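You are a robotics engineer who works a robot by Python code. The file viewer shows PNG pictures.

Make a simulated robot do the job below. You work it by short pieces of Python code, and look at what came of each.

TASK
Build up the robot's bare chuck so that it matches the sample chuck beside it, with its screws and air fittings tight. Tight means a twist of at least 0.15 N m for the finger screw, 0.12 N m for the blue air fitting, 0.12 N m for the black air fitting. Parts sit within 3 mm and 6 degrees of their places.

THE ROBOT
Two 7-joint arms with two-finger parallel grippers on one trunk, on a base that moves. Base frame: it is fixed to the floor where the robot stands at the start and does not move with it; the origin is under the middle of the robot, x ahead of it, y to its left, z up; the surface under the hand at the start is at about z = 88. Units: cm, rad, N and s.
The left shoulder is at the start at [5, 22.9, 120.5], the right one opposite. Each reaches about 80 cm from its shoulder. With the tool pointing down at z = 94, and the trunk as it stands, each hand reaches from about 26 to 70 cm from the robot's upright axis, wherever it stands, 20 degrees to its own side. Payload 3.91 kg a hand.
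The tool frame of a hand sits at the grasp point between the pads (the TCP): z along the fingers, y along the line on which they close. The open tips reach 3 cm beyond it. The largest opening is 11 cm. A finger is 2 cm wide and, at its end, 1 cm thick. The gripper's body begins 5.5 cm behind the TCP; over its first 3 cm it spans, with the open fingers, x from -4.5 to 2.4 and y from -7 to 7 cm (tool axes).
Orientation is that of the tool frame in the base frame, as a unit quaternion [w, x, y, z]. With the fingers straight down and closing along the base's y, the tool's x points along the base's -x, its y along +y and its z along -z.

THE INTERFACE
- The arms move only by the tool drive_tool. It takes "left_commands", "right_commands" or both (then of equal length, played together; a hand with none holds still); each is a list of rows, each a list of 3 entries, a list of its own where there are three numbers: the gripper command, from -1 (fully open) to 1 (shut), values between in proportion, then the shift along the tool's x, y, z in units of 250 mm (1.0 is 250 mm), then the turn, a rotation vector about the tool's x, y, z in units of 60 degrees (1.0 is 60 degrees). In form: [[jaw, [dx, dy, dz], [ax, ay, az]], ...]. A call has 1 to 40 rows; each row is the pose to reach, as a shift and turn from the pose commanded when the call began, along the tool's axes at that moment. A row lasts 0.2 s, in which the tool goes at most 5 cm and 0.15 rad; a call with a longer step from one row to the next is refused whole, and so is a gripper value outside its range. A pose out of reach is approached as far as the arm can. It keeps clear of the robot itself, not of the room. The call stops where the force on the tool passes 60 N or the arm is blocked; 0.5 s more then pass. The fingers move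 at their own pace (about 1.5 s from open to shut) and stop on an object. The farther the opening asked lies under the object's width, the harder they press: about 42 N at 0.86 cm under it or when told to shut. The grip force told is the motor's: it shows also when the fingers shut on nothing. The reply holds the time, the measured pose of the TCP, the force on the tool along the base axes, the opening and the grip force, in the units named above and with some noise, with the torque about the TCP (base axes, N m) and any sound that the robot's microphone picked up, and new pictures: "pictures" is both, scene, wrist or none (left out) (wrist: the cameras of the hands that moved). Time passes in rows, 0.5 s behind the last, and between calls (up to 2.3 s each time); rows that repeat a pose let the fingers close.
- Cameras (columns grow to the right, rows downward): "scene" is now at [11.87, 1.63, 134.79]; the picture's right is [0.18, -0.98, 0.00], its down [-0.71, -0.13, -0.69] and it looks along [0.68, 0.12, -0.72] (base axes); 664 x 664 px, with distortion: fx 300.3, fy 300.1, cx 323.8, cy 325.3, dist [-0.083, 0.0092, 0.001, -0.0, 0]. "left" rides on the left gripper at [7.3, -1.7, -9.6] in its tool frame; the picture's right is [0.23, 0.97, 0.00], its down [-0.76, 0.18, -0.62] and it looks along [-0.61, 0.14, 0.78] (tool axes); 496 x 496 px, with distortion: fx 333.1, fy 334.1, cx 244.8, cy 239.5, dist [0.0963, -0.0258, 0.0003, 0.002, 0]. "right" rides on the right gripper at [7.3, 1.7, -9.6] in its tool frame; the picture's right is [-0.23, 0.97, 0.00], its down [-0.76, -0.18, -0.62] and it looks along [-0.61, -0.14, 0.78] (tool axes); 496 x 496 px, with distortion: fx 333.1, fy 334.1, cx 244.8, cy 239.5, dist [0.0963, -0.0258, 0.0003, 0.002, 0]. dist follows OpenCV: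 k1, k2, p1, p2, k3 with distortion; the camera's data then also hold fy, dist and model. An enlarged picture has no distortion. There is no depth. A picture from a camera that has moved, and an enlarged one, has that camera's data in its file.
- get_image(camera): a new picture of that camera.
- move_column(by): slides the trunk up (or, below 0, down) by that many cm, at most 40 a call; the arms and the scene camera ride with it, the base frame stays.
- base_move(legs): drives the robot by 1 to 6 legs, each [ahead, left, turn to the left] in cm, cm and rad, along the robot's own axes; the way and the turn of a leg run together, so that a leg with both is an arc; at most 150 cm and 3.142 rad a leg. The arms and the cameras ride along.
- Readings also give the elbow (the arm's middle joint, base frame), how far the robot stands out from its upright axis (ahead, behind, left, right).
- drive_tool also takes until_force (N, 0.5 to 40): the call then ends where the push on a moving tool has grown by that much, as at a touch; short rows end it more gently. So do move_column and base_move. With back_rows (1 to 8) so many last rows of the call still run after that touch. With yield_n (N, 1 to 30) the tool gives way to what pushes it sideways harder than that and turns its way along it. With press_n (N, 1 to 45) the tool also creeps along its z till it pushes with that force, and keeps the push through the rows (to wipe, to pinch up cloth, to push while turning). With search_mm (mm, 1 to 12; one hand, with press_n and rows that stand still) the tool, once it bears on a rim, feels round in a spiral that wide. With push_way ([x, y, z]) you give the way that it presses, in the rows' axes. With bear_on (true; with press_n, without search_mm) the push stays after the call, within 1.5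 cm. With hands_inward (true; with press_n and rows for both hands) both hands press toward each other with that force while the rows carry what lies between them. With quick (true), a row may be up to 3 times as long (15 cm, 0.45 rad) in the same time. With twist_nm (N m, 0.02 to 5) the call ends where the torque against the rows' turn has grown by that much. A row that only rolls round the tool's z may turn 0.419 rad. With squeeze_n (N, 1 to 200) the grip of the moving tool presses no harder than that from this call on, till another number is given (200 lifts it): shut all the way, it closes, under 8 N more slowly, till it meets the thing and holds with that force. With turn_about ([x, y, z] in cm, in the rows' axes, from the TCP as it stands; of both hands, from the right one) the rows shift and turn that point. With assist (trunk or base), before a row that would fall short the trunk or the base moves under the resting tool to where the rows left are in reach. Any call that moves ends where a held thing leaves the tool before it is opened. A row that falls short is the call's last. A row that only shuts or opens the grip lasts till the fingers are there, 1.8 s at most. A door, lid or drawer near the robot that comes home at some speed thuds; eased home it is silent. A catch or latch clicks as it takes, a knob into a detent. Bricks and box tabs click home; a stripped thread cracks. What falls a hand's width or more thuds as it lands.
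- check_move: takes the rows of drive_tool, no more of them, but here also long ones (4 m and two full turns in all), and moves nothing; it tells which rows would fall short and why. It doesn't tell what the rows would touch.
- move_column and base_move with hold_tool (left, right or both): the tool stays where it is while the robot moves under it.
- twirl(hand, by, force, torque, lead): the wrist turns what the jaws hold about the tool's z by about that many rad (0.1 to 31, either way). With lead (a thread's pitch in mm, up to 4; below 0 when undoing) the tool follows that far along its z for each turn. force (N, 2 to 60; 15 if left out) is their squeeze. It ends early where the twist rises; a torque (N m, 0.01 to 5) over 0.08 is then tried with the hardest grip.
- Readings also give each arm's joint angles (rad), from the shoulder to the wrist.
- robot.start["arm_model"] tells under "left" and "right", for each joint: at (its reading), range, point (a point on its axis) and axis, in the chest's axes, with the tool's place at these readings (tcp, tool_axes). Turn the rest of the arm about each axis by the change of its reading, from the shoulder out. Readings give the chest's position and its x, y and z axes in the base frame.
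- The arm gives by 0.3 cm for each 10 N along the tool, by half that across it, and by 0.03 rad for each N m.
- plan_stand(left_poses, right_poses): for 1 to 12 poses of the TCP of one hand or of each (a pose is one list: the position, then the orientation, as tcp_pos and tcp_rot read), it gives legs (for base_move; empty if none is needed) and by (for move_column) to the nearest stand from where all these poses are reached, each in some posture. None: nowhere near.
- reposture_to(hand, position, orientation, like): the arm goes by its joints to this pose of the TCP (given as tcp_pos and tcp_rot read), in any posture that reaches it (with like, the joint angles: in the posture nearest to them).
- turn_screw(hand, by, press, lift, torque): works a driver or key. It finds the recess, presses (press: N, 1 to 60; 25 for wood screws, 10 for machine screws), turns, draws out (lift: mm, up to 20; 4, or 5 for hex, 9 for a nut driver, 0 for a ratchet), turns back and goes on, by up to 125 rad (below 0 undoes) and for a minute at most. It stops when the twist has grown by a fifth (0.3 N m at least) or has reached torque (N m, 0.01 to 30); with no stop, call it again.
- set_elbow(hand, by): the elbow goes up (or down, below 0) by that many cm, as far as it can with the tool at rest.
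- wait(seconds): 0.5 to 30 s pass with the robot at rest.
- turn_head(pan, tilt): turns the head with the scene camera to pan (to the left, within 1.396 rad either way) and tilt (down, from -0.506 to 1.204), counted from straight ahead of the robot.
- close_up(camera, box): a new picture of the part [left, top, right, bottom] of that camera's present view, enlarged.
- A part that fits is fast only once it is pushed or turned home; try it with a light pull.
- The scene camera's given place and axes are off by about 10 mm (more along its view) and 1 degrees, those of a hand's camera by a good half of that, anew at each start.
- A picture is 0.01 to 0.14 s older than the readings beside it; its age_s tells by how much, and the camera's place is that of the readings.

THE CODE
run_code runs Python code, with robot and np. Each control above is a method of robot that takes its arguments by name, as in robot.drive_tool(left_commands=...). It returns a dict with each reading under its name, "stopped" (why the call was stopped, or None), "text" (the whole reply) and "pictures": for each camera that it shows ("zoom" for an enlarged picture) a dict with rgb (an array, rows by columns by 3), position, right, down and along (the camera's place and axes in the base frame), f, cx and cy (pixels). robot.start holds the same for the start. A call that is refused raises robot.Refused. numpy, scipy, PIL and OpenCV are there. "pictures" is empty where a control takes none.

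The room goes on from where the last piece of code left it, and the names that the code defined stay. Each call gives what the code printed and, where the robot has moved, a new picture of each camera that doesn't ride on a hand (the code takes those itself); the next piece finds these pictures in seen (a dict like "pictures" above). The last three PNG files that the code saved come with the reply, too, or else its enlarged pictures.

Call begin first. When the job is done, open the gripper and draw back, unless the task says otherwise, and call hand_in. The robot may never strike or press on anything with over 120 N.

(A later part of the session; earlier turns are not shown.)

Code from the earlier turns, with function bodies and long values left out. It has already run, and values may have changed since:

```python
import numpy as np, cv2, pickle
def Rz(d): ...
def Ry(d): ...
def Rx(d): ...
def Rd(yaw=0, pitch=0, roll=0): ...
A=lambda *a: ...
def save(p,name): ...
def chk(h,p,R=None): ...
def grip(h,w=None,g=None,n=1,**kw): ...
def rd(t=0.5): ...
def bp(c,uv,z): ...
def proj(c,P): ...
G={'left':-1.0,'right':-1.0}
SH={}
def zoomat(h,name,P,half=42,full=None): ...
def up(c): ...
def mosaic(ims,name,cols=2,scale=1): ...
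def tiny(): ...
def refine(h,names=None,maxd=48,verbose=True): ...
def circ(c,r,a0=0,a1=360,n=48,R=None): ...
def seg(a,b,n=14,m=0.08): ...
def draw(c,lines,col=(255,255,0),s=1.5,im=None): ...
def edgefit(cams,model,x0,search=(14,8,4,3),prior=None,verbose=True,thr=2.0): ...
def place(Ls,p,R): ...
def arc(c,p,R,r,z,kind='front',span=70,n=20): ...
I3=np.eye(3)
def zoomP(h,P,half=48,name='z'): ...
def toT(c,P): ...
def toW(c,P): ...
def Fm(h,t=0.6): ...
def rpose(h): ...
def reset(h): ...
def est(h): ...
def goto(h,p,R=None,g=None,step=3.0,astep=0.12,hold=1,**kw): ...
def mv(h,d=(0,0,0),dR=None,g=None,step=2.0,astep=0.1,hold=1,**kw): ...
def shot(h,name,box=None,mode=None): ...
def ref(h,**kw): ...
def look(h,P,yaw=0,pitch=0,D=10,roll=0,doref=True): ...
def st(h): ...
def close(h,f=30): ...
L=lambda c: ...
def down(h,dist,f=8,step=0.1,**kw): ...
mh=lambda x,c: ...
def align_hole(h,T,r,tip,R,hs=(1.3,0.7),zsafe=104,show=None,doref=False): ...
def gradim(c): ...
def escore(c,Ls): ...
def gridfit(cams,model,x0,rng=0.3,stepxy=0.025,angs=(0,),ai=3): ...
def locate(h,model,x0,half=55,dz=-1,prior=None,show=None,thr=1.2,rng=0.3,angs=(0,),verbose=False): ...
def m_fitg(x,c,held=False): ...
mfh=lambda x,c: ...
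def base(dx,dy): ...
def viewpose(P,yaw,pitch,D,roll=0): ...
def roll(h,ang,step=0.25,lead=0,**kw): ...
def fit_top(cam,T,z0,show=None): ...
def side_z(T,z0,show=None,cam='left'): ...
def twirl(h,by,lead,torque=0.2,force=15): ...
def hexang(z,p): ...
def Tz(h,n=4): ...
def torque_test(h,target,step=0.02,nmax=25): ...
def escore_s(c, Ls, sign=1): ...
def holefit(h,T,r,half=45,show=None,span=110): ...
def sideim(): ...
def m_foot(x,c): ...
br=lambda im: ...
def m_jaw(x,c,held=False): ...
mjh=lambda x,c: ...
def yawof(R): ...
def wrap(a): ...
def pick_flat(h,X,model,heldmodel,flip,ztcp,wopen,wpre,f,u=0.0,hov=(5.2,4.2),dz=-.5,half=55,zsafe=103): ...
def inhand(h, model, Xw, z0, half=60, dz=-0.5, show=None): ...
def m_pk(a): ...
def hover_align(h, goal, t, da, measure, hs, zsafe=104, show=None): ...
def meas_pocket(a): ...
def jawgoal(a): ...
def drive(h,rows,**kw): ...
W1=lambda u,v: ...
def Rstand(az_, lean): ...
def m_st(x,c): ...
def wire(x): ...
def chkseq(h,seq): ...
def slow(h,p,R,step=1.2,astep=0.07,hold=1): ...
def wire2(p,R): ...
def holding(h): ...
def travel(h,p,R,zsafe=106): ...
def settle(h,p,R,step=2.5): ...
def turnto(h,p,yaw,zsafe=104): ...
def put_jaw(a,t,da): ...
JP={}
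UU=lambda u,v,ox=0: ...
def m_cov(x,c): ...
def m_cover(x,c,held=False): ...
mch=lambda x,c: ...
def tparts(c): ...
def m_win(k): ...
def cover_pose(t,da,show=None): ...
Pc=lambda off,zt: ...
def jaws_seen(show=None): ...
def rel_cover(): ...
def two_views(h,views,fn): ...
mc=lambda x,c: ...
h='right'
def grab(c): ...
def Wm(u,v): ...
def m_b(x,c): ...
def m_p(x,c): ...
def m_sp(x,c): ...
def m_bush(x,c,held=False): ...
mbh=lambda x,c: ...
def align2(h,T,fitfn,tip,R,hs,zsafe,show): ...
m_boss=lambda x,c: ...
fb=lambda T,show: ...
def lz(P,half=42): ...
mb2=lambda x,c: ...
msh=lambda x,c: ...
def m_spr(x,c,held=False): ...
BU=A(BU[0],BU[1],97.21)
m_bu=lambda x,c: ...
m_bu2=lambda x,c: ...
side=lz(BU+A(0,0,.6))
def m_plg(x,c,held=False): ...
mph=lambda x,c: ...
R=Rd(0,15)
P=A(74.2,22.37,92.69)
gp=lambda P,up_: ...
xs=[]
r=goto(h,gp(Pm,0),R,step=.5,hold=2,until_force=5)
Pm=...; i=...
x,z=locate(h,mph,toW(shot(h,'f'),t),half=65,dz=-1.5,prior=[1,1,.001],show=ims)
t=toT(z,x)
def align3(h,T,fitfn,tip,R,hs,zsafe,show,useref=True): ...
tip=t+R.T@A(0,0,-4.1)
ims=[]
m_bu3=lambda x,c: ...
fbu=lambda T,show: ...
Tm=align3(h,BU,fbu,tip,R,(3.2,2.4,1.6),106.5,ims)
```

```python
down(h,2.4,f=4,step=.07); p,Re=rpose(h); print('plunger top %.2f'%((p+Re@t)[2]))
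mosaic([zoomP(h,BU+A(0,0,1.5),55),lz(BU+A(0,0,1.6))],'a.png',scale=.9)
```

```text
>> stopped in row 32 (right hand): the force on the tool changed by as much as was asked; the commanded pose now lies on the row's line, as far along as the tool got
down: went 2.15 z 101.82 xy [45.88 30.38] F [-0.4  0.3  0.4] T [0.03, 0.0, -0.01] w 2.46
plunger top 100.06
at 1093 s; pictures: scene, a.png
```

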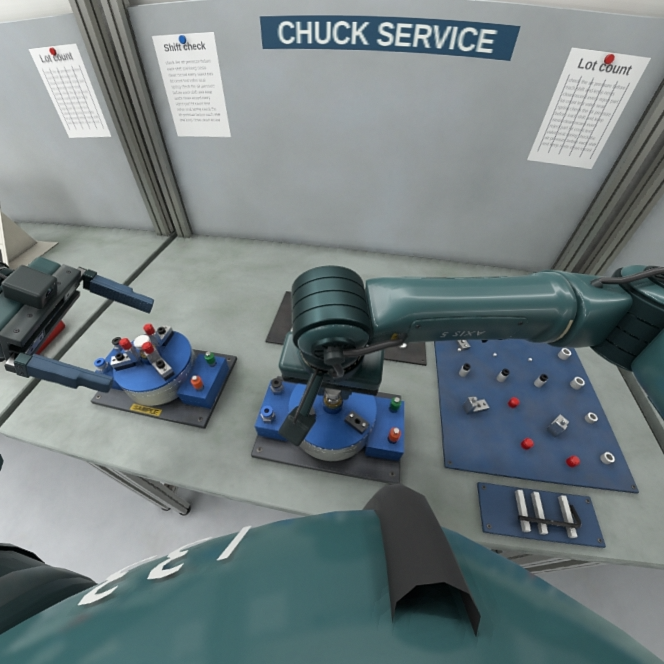

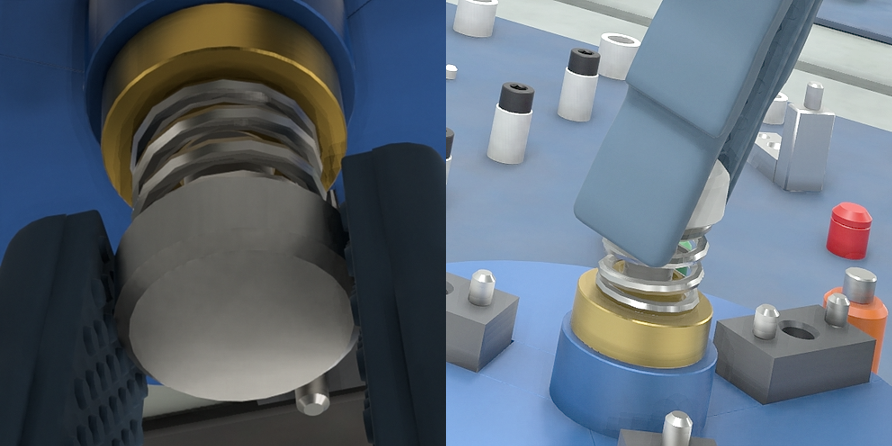

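```python
def curvew(h,steps,fmax=30):
    out=[]
    for s in steps:
        d=est(h)[1].T@A(0,0,s); drive(h,[[G[h],(d/25).tolist(),[0,0,0]]]*2,nofuse=True); F=Fm(h,0.5); zz=rpose(h)[0][2]; out.append('%.2f:%.1f'%(zz,F[2]))
        if abs(F[2])>fmax: break
    print(' '.join(out)); return i
curvew(h,[-.15]*8,fmax=15)
n=0
while Fm(h,.5)[2]>2 and n<6: curvew(h,[.2]); n+=1
grip(h,3.4); rd(); reset(h); mv(h,(0,0,4),step=1.0); grip(h,11)
look(h,BU+A(0,0,2),20,25,D=13); z=zoomP(h,BU+A(0,0,1.3),55); zs=zoomat('scene','zs',BU+A(0,0,1.5),half=55); zl=zoomat('left','zl',BU+A(0,0,1.3),half=42)
mpp=lambda x,c:m_plg(x,c)
x=edgefit([z],mpp,A(46.17,30.32,100.2),search=(10,5,3,2),thr=.8,prior=[.01,1,1])
mosaic([draw(z,mpp(x,z),s=1)[::-1,::-1],br(up(zl))],'a.png')
```

```text
101.82:2.2 101.87:7.2 101.87:9.7 101.78:13.8 101.83:15.4
101.92:11.1
101.93:8.7
101.90:4.0
101.81:0.1
refine right ['c1', 'c2'] shift [-0.062 -0.007 -0.05 ] res 0.004
fit [ 46.412  30.358 100.088] n 83 med 0.15 inl 0.95
at 1110 s; pictures: scene, a.png
```

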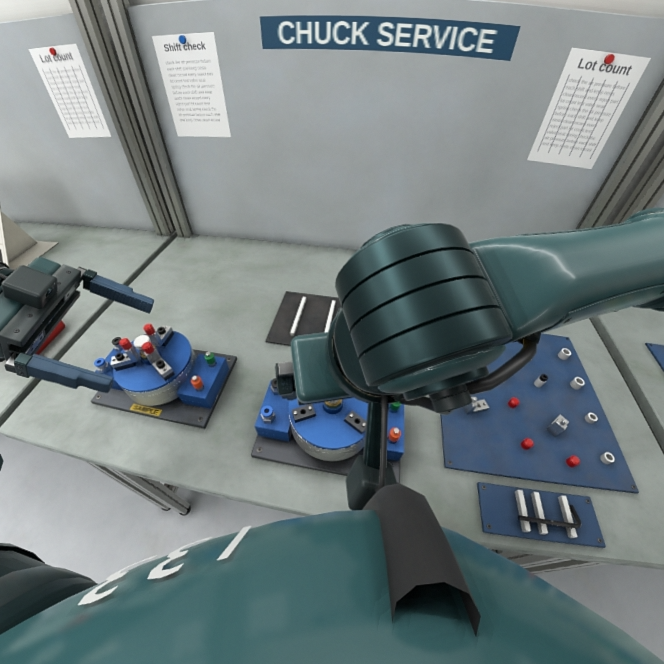

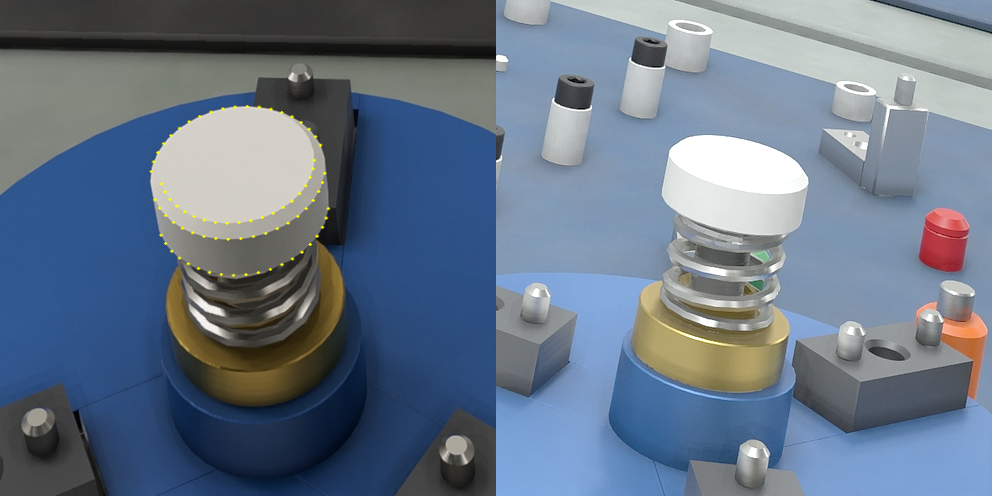

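```python
goto(h,A(48,22,112),Rd(0)); grip(h,2.9)
X=A(53.94,4.56,89.40,112.2); turnto(h,X[:3]+Rz(X[3])@A(1.5,0,7.5),X[3],zsafe=104); settle(h,X[:3]+Rz(X[3])@A(1.5,0,7.2),Rd(X[3])); ref(h)
z=zoomP(h,X[:3]+Rz(X[3])@A(.8,0,1),62)
def m_f2(x,c):
    R=Rz(x[2]); u0,pd,rc,rp,u1,up_,hp,ht=x[3:11]
    L=[circ((0,0,0),rc,n=30),circ((-pd,0,0),rp,n=20),circ((pd,0,0),rp,n=20),seg((u0,-.9,0),(u0,.9,0)),seg((u0,-.9,0),(1.5,-.9,0)),seg((u0,.9,0),(1.5,.9,0)),seg((u1,-.8,0),(u1,.8,0)),circ((up_,0,hp),.24,n=20)]
    return place(L,A(x[0],x[1],89.40),R)
x0=[X[0],X[1],X[3],-1.62,1.12,.41,.27,1.68,2.18,3.4,2.4]
x,s=gridfit([z],m_f2,x0,rng=.3); x=edgefit([z],m_f2,x,search=(6,4,2),prior=[1,1,5,.3,.1,.1,.1,.2,.2,.001,1]); save(draw(z,m_f2(x,z),s=1.6),'a.png'); st(h)
```

```text
refine right ['c2', 't1', 'b3'] shift [-0.011 -0.094 -0.066] res 0.026
fit [ 53.908   4.65  111.844  -1.649   1.135   0.425   0.29    1.682   2.159   3.4     2.4  ] n 152 med 0.4 inl 0.86
right est [53.33  5.95 96.61] read [53.38, 5.73, 96.6] yaw 112.2 z [ 0.002 -0.004 -1.   ] F [-0.5  0.4  0. ] T [-0.01, 0.02, 0.0] w 2.91 gf 0.0 q7 2.276
at 1123 s; pictures: scene, a.png
```

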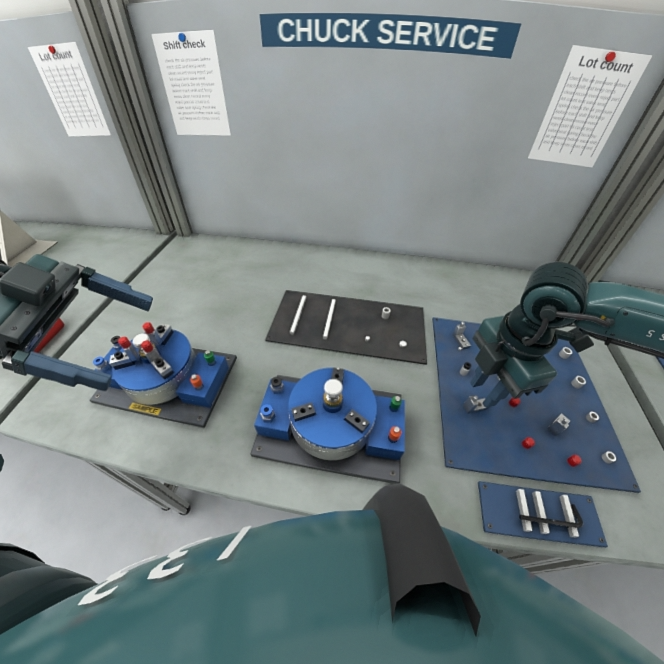

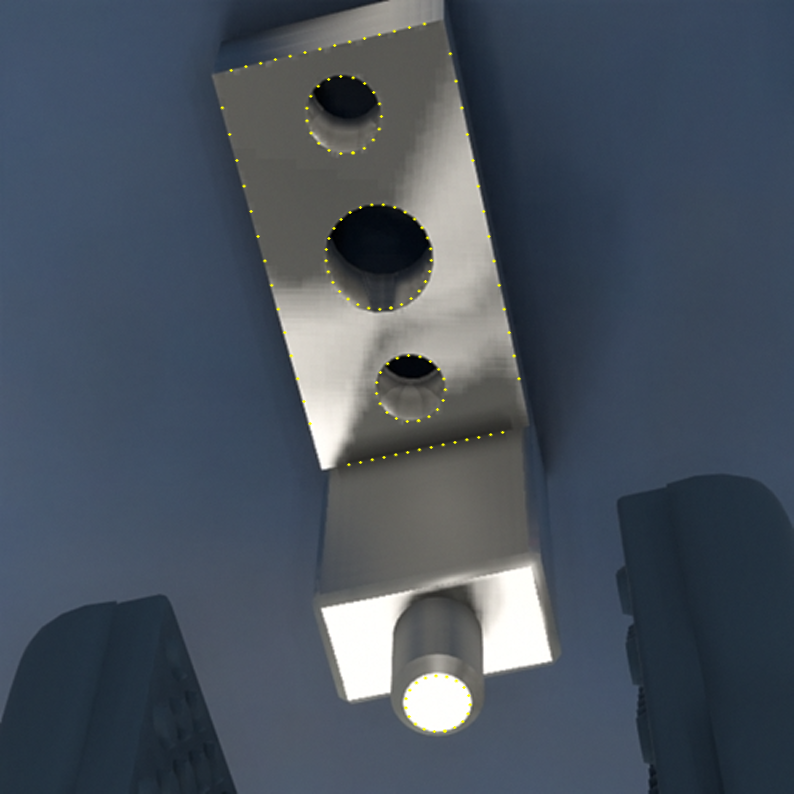

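```python
def m_fin(x,c,held=False):
    L=[circ((0,0,0),.425,n=30),circ((-1.13,0,0),.29,n=22),circ((1.13,0,0),.29,n=16),seg((-1.65,-.9,0),(-1.65,.9,0)),seg((-1.65,-.9,0),(-.2 if held else 1.5,-.9,0)),seg((-1.65,.9,0),(-.2 if held else 1.5,.9,0)),circ((2.16,0,3.4),.24,n=16)]
    return place(L,x[:3],Rz(x[3]))
mfh_=lambda x,c:m_fin(x,c,True)
def get_finger(X):
    X,ims=pick_flat(h,X,m_fin,mfh_,0,91.85,2.9,2.3,200,u=1.5,hov=(7.2,6.0),dz=1.2,half=75,zsafe=100)
    z0=est(h); mv(h,(0,0,1.0),step=.25); rd(1)
    t,da=inhand(h,mfh_,X,z0,half=85,dz=1.2,show=ims); return t,da,ims
t,da,ims=get_finger([53.91,4.62,89.40,111.85])
mosaic(ims[2:],'a.png',scale=.8)
```

```text
part at [ 53.928   4.7    89.401 111.717] spread [0.018 0.011 0.    0.244] score 0.84
in tool [-0.019  0.02   2.444] ang 0.14
right est [53.38  6.1  91.85] read [53.56, 5.9, 91.68] yaw 111.7 z [-0.001  0.    -1.   ] F [-0.3  0.   0.1] T [0.01, -0.02, 0.01] w 1.71 gf 42.2 q7 2.278
in hand [ 1.482 -0.035  2.442] ang 0.08 score 0.73
at 1133 s; pictures: scene, a.png
```

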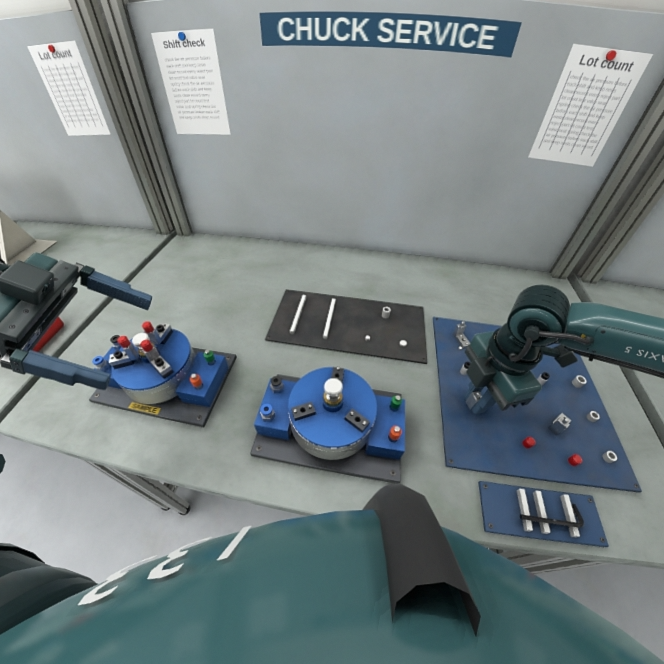

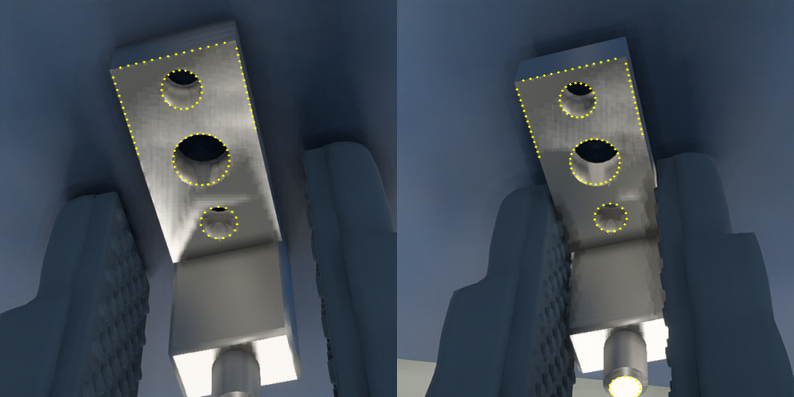

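```python
def m_jend(x,c):
    L=[circ((-1.125,0,.61),.14,n=16),seg((-1.545,-.9,0),(-1.545,.9,0),16),seg((-1.545,.9,0),(-.7,.9,0),8),seg((-1.545,-.9,0),(-.7,-.9,0),8)]
    return place(L,x[:3],Rz(x[3]))
def put_finger(a,t,da):
    J=JP[a].copy(); J[2]=96.11; J[3]=a+180+0.5*wrap(J[3]-a-180); R=Rd(J[3]-da); tip=t+A(0,0,.8); ims=[]
    turnto(h,J[:3]+A(0,0,5)-R@tip,J[3]-da,zsafe=105)
    fj=lambda T,show:locate(h,lambda x,c:m_jend(np.r_[x[:3],J[3]],c),T,half=55,dz=.8,prior=[1,1,.001],show=show,thr=.8)
    Tm=align3(h,J[:3],fj,tip,R,(4.6,3.9,3.2),104,ims)
    r=goto(h,Tm+A(0,0,1.0)-R@tip,R,step=.4,hold=2,until_force=4); assert not r['stopped']
    return Tm,R,tip,ims
a=0; Tm,R,tip,ims=put_finger(a,t,da)
mosaic([br(ims[0]),br(ims[-1]),lz(JP[a][:3]+A(0,0,.8))],'a.png',cols=3,scale=.9)
```

```text
marks 2 seen [0.114 0.028 0.   ] in arm frame [0.177 0.123 0.006] score 0.60
marks 2 seen [ 0.284 -0.013  0.   ] in arm frame [ 0.321  0.019 -0.049] score 0.60
marks 2 seen [0.16  0.077 0.   ] in arm frame [ 0.19  -0.009  0.071] score 0.57
at 1144 s; pictures: scene, a.png
```

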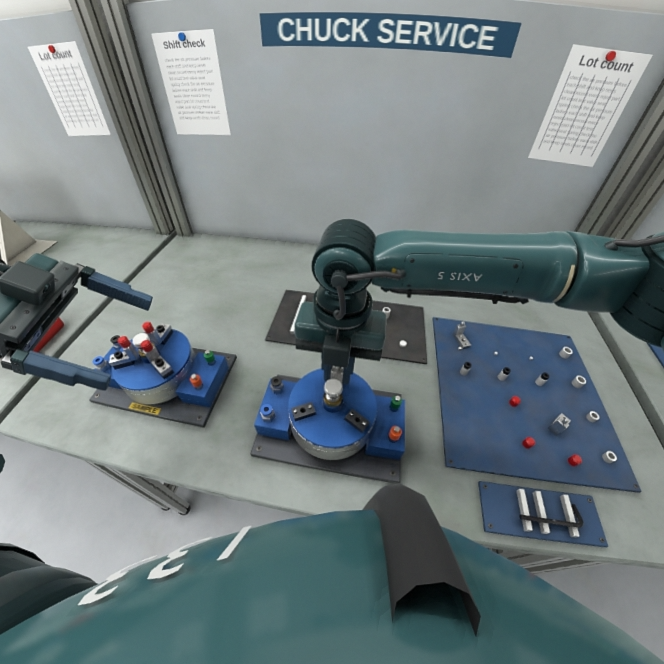

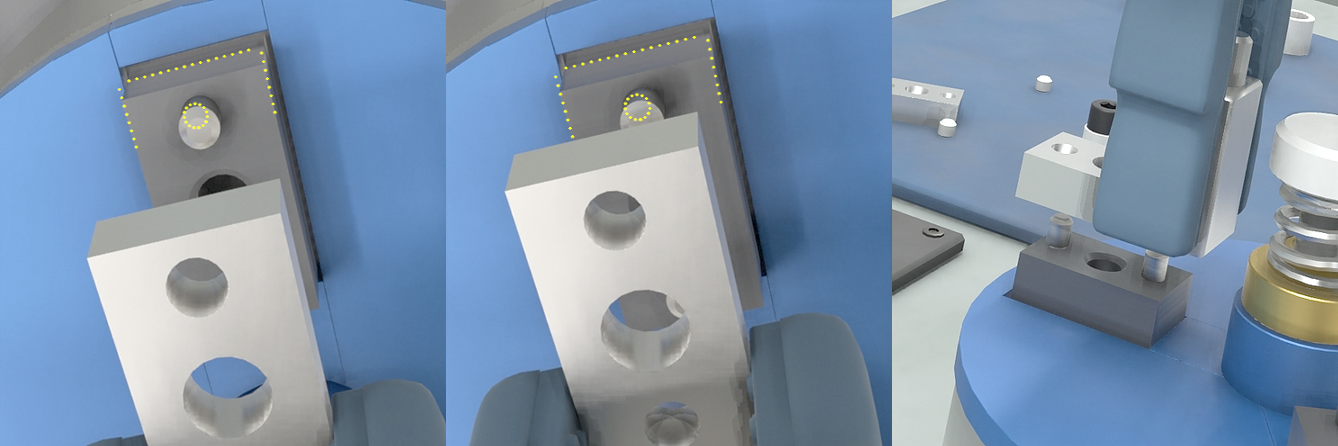

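```python
def m_jend(x,c):
    p=x[:3]; R=Rz(x[3]); q=p+R@A(-1.125,0,0)
    L=place([circ((-1.125,0,.61),.14,n=12),seg((-1.545,-.9,0),(-1.545,.9,0),16),seg((-1.545,.9,0),(-.7,.9,0),8),seg((-1.545,-.9,0),(-.7,-.9,0),8),seg((-1.58,-.9,-.9),(-1.58,.9,-.9),16)],p,R)
    return L+[arc(c,q,I3,.25,0,'front',80,14),arc(c,q,I3,.25,.49,'full')[::2]]
def put_finger(a,t,da):
    J=JP[a].copy(); J[2]=96.11; J[3]=a+180+0.5*wrap(J[3]-a-180); R=Rd(J[3]-da); tip=t+A(0,0,.8); ims=[]
    turnto(h,J[:3]+A(0,0,5)-R@tip,J[3]-da,zsafe=104.6)
    fj=lambda T,show:locate(h,lambda x,c:m_jend(np.r_[x[:3],J[3]],c),T,half=55,dz=.8,prior=[1,1,.001],show=show,thr=.6,rng=.175)
    Tm=align3(h,J[:3],fj,tip,R,(5.0,4.4,3.8),104,ims)
    r=goto(h,Tm+A(0,0,1.0)-R@tip,R,step=.4,hold=2,until_force=4); assert not r['stopped']
    return Tm,R,tip,ims
Tm,R,tip,ims=put_finger(a,t,da)
mosaic([br(ims[0]),br(ims[-1]),lz(JP[a][:3]+A(0,0,.8))],'a.png',cols=3,scale=.9)
```

```text
marks 2 seen [-0.036  0.1   -0.   ] in arm frame [0.042 0.063 0.056] score 0.60
marks 2 seen [-0.083  0.069 -0.   ] in arm frame [0.092 0.027 0.041] score 0.61
marks 2 seen [-0.068  0.09  -0.   ] in arm frame [ 0.022  0.093 -0.003] score 0.60
at 1151 s; pictures: scene, a.png
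```

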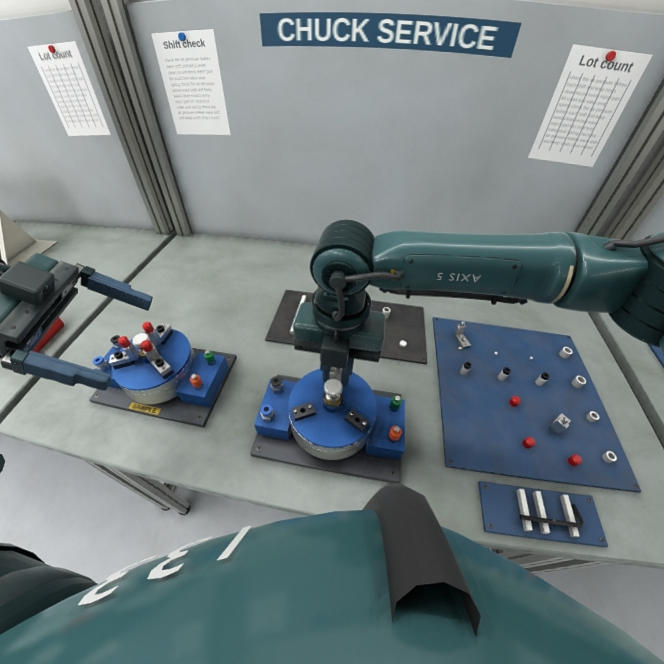

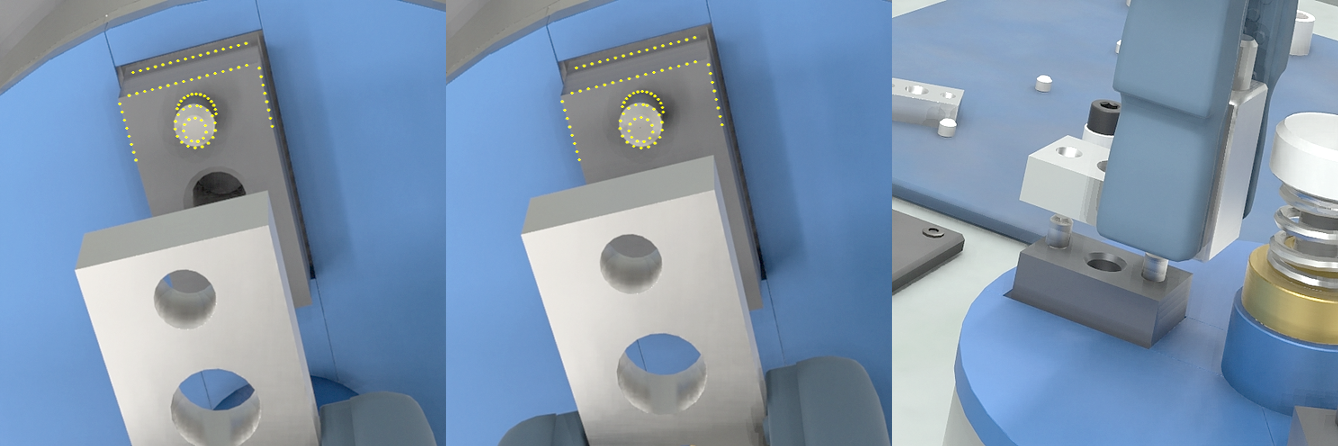

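```python
def fin_z(): p,Re=rpose(h); return (p+Re@tip)[2]
down(h,1.5,f=7,step=.06); print('finger bottom %.2f'%fin_z())
mosaic([br(zoomP(h,JP[a][:3]+A(0,0,.8),60)['rgb']),lz(JP[a][:3]+A(0,0,.8))],'a.png',scale=.9)
```

```text
>> stopped in row 24 (right hand): the force on the tool changed by as much as was asked; the commanded pose now lies on the row's line, as far along as the tool got
down: went 1.09 z 99.36 xy [49.47 30.35] F [-0.3 -0.2  0. ] T [-0.01, -0.04, 0.01] w 1.71
finger bottom 96.12
at 1157 s; pictures: scene, a.png
```

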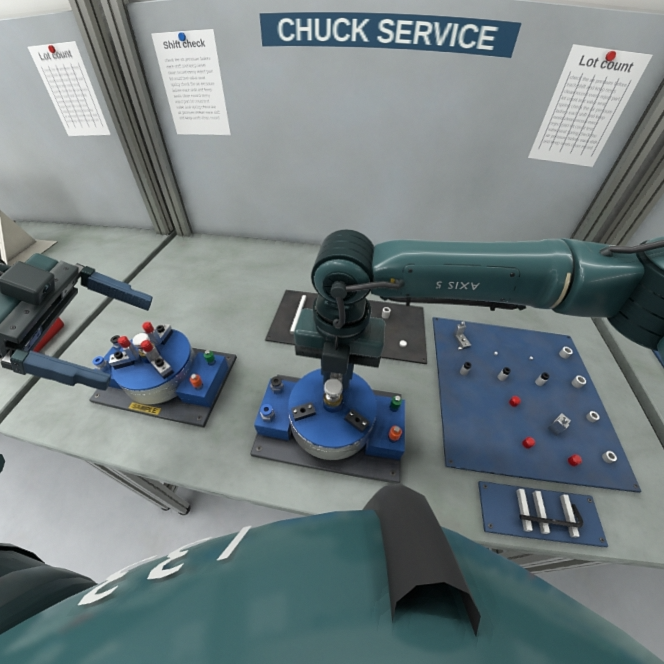

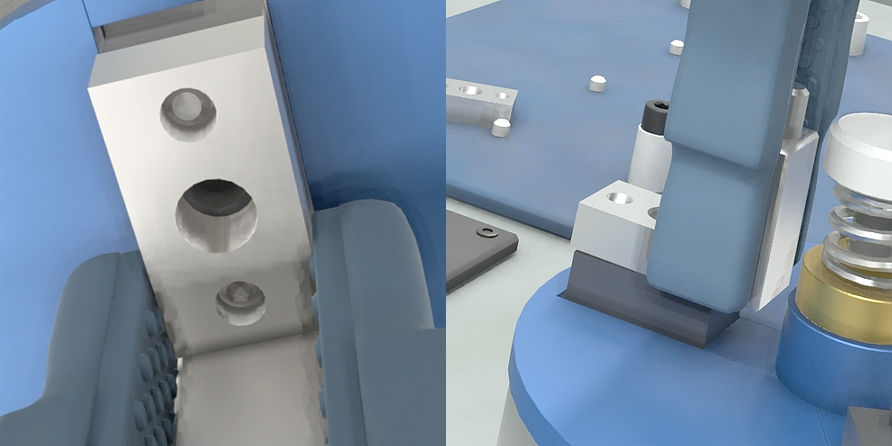

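```python
def release_up(w=2.7,upd_=6.5):
    grip(h,w); rd(); reset(h); r=mv(h,(0,0,upd_),step=.8,until_force=6); assert not r['stopped']
down(h,.8,f=14,step=.06); release_up()
x0=bp(SH['v2'],proj(SH['v2'],A(52.42,-9.63,90)),89.4); print(x0)
t,da,ims=get_finger([x0[0],x0[1],89.40,135.0])
mosaic(ims[1:],'b.png',cols=3,scale=.5)
a=120; Tm,R,tip,ims=put_finger(a,t,da)
mosaic([br(ims[0]),br(ims[-1]),lz(JP[a][:3]+A(0,0,.8))],'a.png',cols=3,scale=.8)
```

```text
>> stopped in row 14 (right hand): the force on the tool changed by as much as was asked; the commanded pose now lies on the row's line, as far along as the tool got
down: went -0.11 z 99.47 xy [49.36 30.37] F [-2.4 -0.3  0. ] T [-0.01, 0.07, 0.0] w 1.71
[52.50324765 -9.82564791 89.4       ]
part at [ 52.41   -9.755  89.402 133.437] spread [0.019 0.057 0.001 0.028] score 0.80
in tool [-0.006 -0.041  2.468] ang 0.12
right est [51.43 -8.67 91.87] read [51.59, -8.82, 91.93] yaw 133.5 z [ 0.  0. -1.] F [ 0.1 -0.9  0.4] T [0.0, -0.02, 0.04] w 1.71 gf 42.4 q7 1.513
in hand [ 1.482 -0.017  2.467] ang -0.04 score 0.73
marks 2 seen [-0.006  0.023  0.   ] in arm frame [-0.07   0.022 -0.039] score 0.72
marks 2 seen [ 0.03  0.03 -0.  ] in arm frame [-0.079  0.133  0.164] score 0.69
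marks 2 seen [0.016 0.035 0.   ] in arm frame [-0.018  0.028 -0.036] score 0.67
  >> stopped in row 10 (right hand): the force on the tool changed by as much as was asked; the commanded pose now lies on the row's line, as far along as the tool got
Traceback (most recent call last):
  File "code124", line 8, in <module>
    a=120; Tm,R,tip,ims=put_finger(a,t,da)
                        ~~~~~~~~~~^^^^^^^^
  File "code122", line 11, in put_finger
    r=goto(h,Tm+A(0,0,1.0)-R@tip,R,step=.4,hold=2,until_force=4); assert not r['stopped']
                                                                         ^^^^^^^^^^^^^^^^
AssertionError
at 1195 s; pictures: scene, b.png
```

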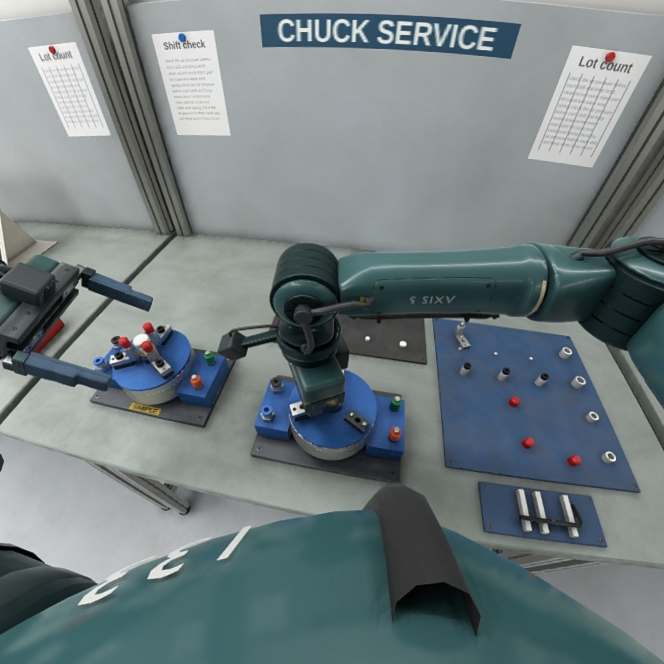

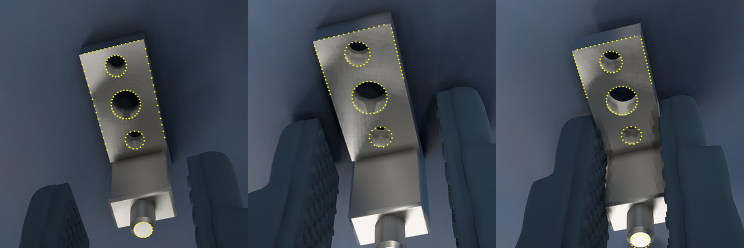

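```python
tip=t+A(0,0,.8); print(Fm(h,1),'finger bottom %.2f'%fin_z()); st(h)
ims=[]; p,Re=est(h); x,z=locate(h,mfh_,np.r_[p+Re@t,yawof(Re)+da],half=85,dz=1.2,prior=[1,1,.003,10],rng=.2,show=ims); print(toT(z,x[:3]).round(3))
mosaic([br(ims[0]),lz(JP[a][:3]+A(0,0,.8))],'a.png',scale=1)
```

```text
[ 0.25 -0.24 -0.24] finger bottom 97.11
right est [ 44.58  33.08 100.38] read [44.58, 33.12, 100.29] yaw -60.0 z [-0.002 -0.001 -1.   ] F [ 0.7 -1.   0.3] T [-0.03, 0.01, -0.02] w 1.74 gf 42.0 q7 -0.372
[1.637 0.055 2.468]
at 1196 s; pictures: scene, a.png
```

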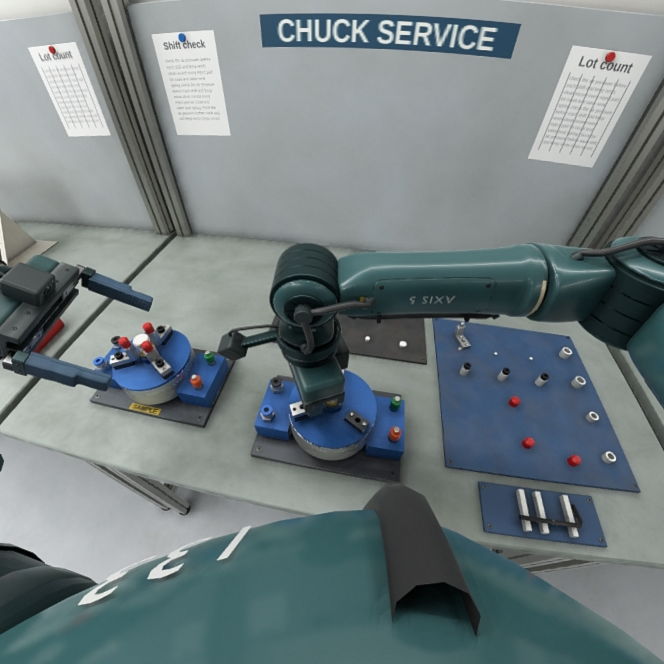

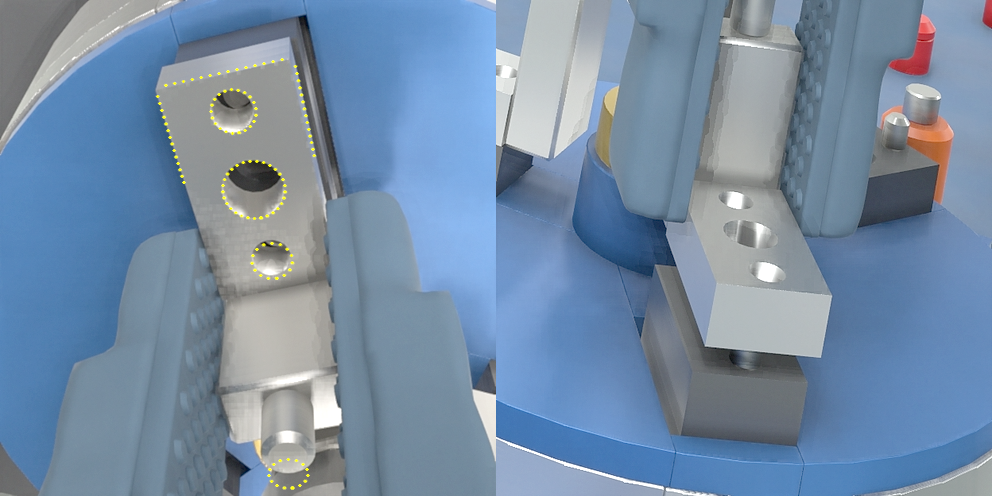

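```python
def m_fin6(x,c):
    L=[circ((0,0,0),.425,n=30),circ((-1.13,0,0),.29,n=22),circ((1.13,0,0),.29,n=16),seg((-1.65,-.9,0),(-1.65,.9,0)),seg((-1.65,-.9,0),(-.2,-.9,0)),seg((-1.65,.9,0),(-.2,.9,0)),circ((2.16,0,3.4),.24,n=16),seg((1.68,-.7,0),(1.68,.7,0)),seg((-1.65,-.9,-.8),(-1.65,.9,-.8))]
    return place(L,x[:3],Rz(x[3])@Ry(x[4])@Rx(x[5]))
def fin6(z,x0,show=None):
    best=None
    for dz in (0,-.2,-.4,-.6):
        for pit in (-4,0,4):
            x=np.r_[x0[:3]+A(0,0,dz),x0[3],pit,0]; x,s=gridfit([z],m_fin6,x,rng=.3,stepxy=.05)
            if best is None or s>best[1]: best=(x,s)
    x=edgefit([z],m_fin6,best[0],search=(5,3,2),thr=1.0)
    if show is not None: show.append(draw(z,m_fin6(x,z),s=1))
    return x
ims=[]; x=fin6(z,np.r_[p+Re@t,yawof(Re)+da],ims); print('in tool',toT(z,x[:3]).round(3),'was',t.round(3))
mosaic([br(ims[0])],'a.png',cols=1,scale=1.3)
```

```text
fit [ 43.808  34.401  97.629 -60.28    0.24    0.156] n 150 med 0.43 inl 0.91
in tool [1.529 0.001 2.75 ] was [ 1.482 -0.017  2.467]
at 1196 s; pictures: a.png
```

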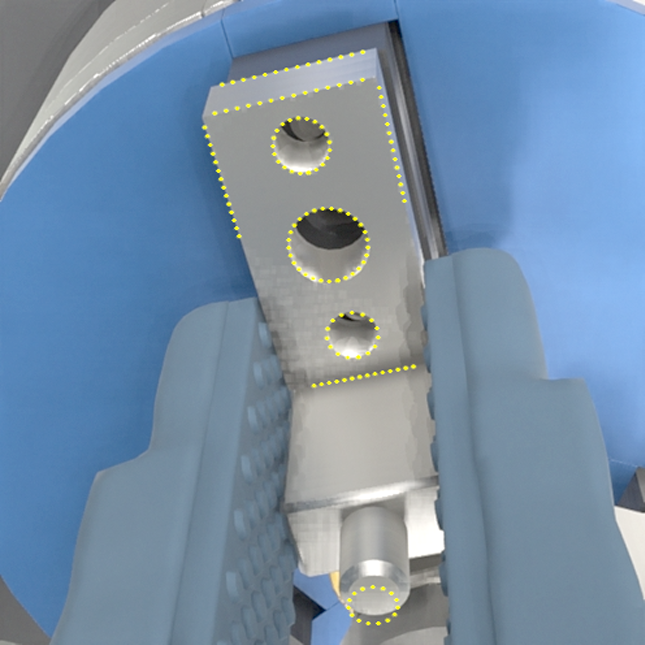

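```python
t=toT(z,x[:3]); tip=t+A(0,0,.8)
down(h,1.2,f=7,step=.05); print('finger bottom %.2f'%fin_z())
mosaic([br(zoomP(h,JP[a][:3]+A(0,0,.8),60)['rgb']),lz(JP[a][:3]+A(0,0,.8))],'a.png',scale=.9)
```

```text
>> stopped in row 7 (right hand): the force on the tool changed by as much as was asked; the commanded pose now lies on the row's line, as far along as the tool got
down: went -0.02 z 100.40 xy [44.46 33.22] F [0.8 0.2 0.5] T [0.03, -0.02, -0.03] w 1.74
finger bottom 96.85
at 1198 s; pictures: scene, a.png
```

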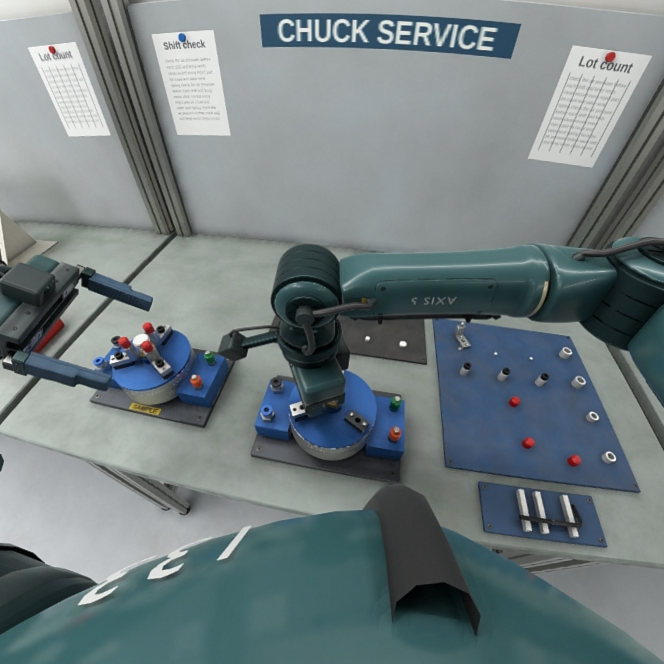

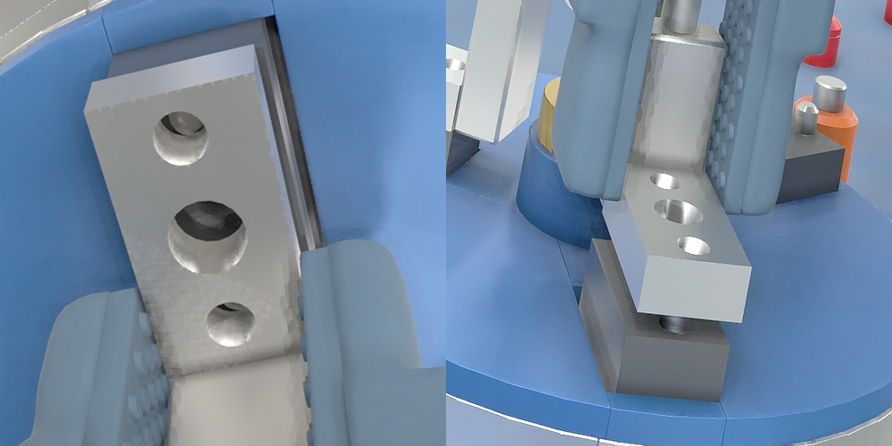

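```python
Re=est(h)[1]; mv(h,Re[:,1]*.13+A(0,0,.1),hold=2)
down(h,1.2,f=7,step=.05); print('finger bottom %.2f'%fin_z())
mosaic([br(zoomP(h,JP[a][:3]+A(0,0,.8),60)['rgb']),lz(JP[a][:3]+A(0,0,.8))],'a.png',scale=.9)
```

```text
>> stopped in row 20 (right hand): the force on the tool changed by as much as was asked; the commanded pose now lies on the row's line, as far along as the tool got
down: went 0.46 z 99.96 xy [44.57 33.24] F [ 0.8 -2.8  1. ] T [-0.05, 0.02, -0.01] w 1.74
finger bottom 96.41
at 1204 s; pictures: scene, a.png
```

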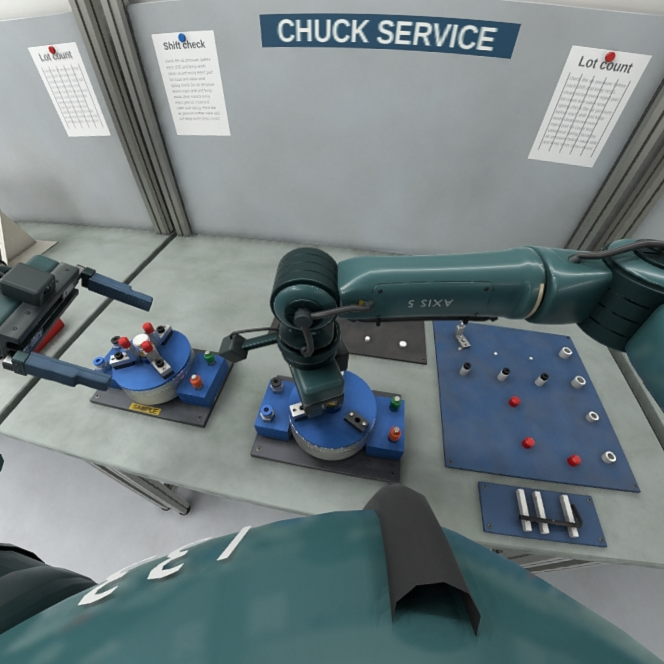

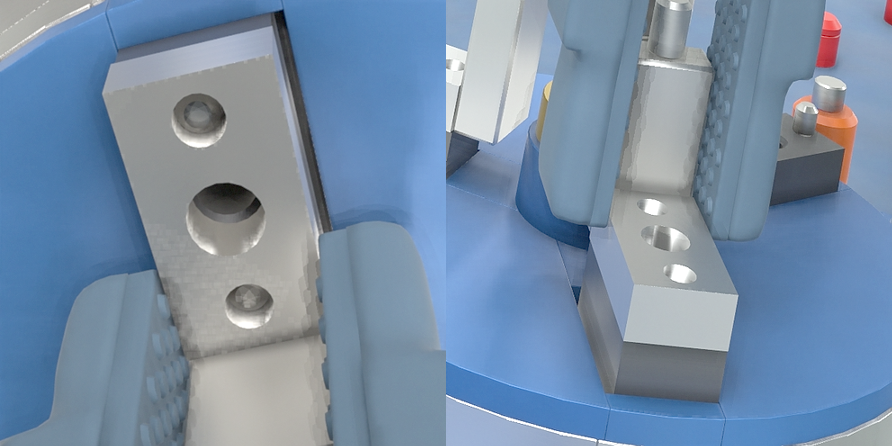

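```python
mv(h,(.02,-.06,0)); down(h,.8,f=14,step=.06); print('finger bottom %.2f'%fin_z()); release_up()
x0=bp(SH['v1'],proj(SH['v1'],A(68.27,5.5,91)),89.4); print(x0)
travel(h,A(58,10,106),Rd(-10),zsafe=106)
print(chkseq(h,[(A(x0[0]+1.4,x0[1]+.6,100),Rd(24)),(A(x0[0]+1.4,x0[1]+.6,91.85),Rd(24))]))
tiny()
```

```text
>> stopped in row 13 (right hand): the force on the tool changed by as much as was asked; the commanded pose now lies on the row's line, as far along as the tool got
down: went 0.01 z 99.95 xy [44.6  33.24] F [0.5 0.1 0.6] T [0.02, 0.02, 0.0] w 1.74
finger bottom 96.40
[69.03915522  5.57699645 89.4       ]
every row is in reach
at 1214 s; pictures: scene, t.png
```

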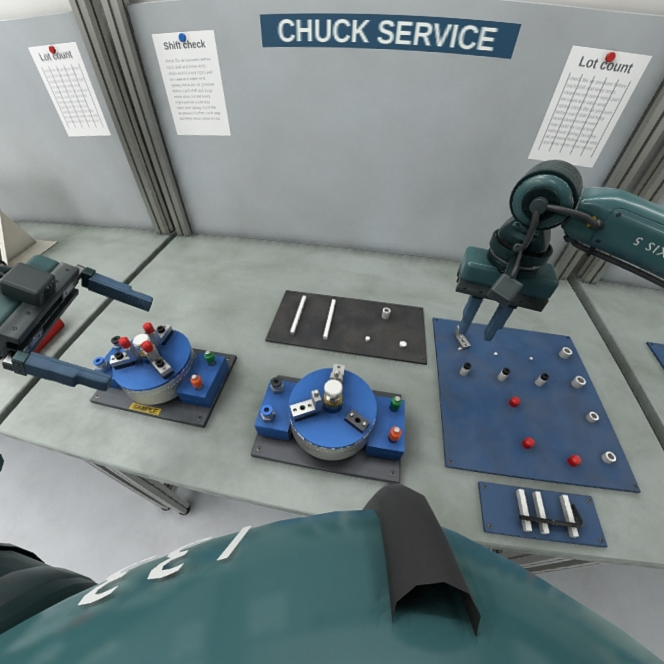

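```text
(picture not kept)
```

```python
t,da,ims=get_finger([x0[0],x0[1],89.40,24.0])
mosaic(ims[1:],'b.png',cols=3,scale=.5)
a=240; J=JP[a]; turnto(h,J[:3]+A(0,0,8.6)+Rz(a)@A(-1.5,0,0),a+180-da,zsafe=104.8)
p,Re=est(h); z=zoomP(h,p+Re@t+A(0,0,1.2),85); x=fin6(z,np.r_[p+Re@t,yawof(Re)+da]); t2=toT(z,x[:3]); print('in tool',t2.round(3),'was',t.round(3))
if np.linalg.norm(t2-t)>.15: t=t2
Tm,R,tip,ims=put_finger(a,t,da)
mosaic([br(ims[-1]),br(zoomP(h,JP[a][:3]+A(0,0,.8),60)['rgb'])],'a.png',cols=2,scale=.8)
```

```text
part at [69.06   5.683 89.4   23.858] spread [0.147 0.06  0.001 0.163] score 0.79
in tool [-0.114 -0.074  2.426] ang 0.32
right est [70.4   6.31 91.83] read [70.36, 6.21, 91.9] yaw 23.8 z [ 0.  0. -1.] F [ 0.   0.2 -0.1] T [0.01, 0.03, 0.0] w 1.73 gf 42.3 q7 -2.979
in hand [ 1.447 -0.027  2.425] ang 0.24 score 0.70
fit [ 43.864  26.137 102.512  59.959   0.704   0.691] n 142 med 0.46 inl 0.84
in tool [ 1.504 -0.003  2.298] was [ 1.447 -0.027  2.425]
marks 2 seen [0.028 0.061 0.   ] in arm frame [-0.069  0.109 -0.036] score 0.69
marks 2 seen [ 0.028  0.095 -0.   ] in arm frame [-0.023  0.115  0.03 ] score 0.70
marks 2 seen [ 0.036  0.097 -0.   ] in arm frame [0.01  0.123 0.085] score 0.67
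at 1249 s; pictures: scene, b.png, a.png
```

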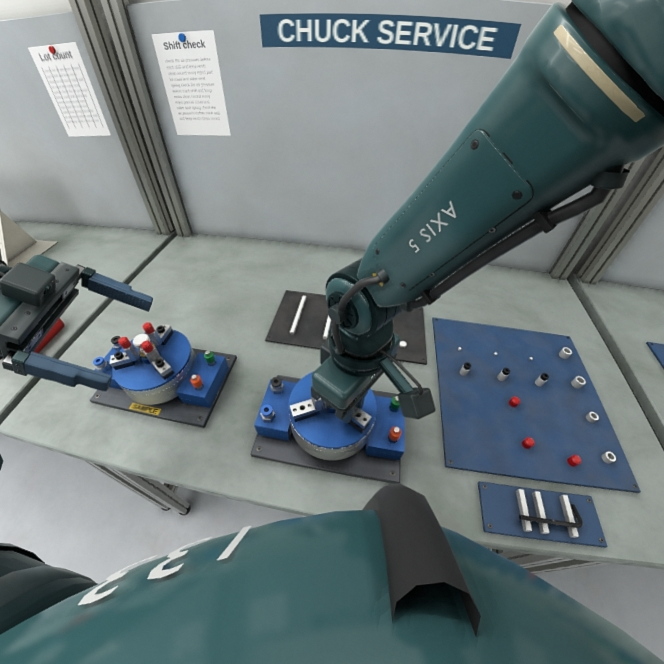

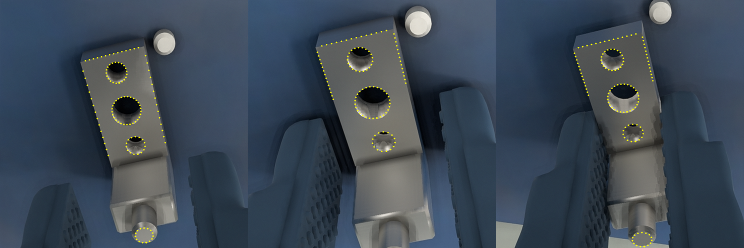

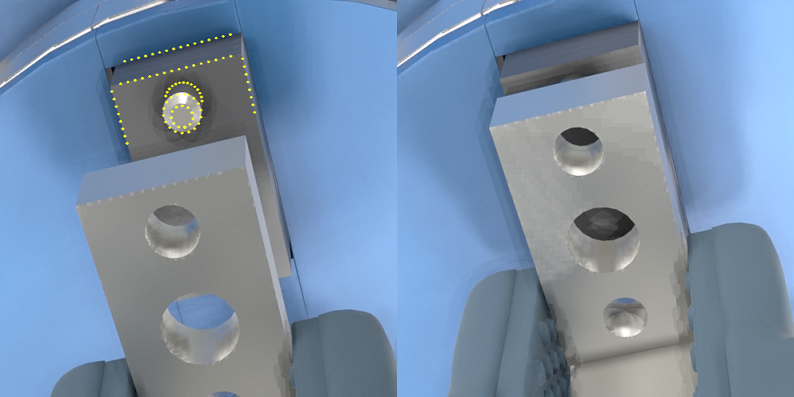

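```python
down(h,1.5,f=7,step=.06); print('finger bottom %.2f'%fin_z())
mosaic([br(zoomP(h,JP[a][:3]+A(0,0,.8),60)['rgb']),br(zoomat('scene','zs',JP[a][:3]+A(0,0,.8),half=55)['rgb'][84:580,84:580])],'a.png',scale=.9)
```

```text
>> right hand out of reach, approached as far as the arm can: row 12 (row 12: the arm would meet the robot's body; short by 0.4 cm and 0.0 rad)
  (pose estimate reset [-0.03 -0.01  1.22] [0.001 0.002 0.   ] )
down: went 0.29 z 100.09 xy [44.44 27.61] F [-0.  -0.2 -0.3] T [-0.02, 0.0, 0.04] w 1.73
finger bottom 96.86
at 1253 s; pictures: scene, a.png
```

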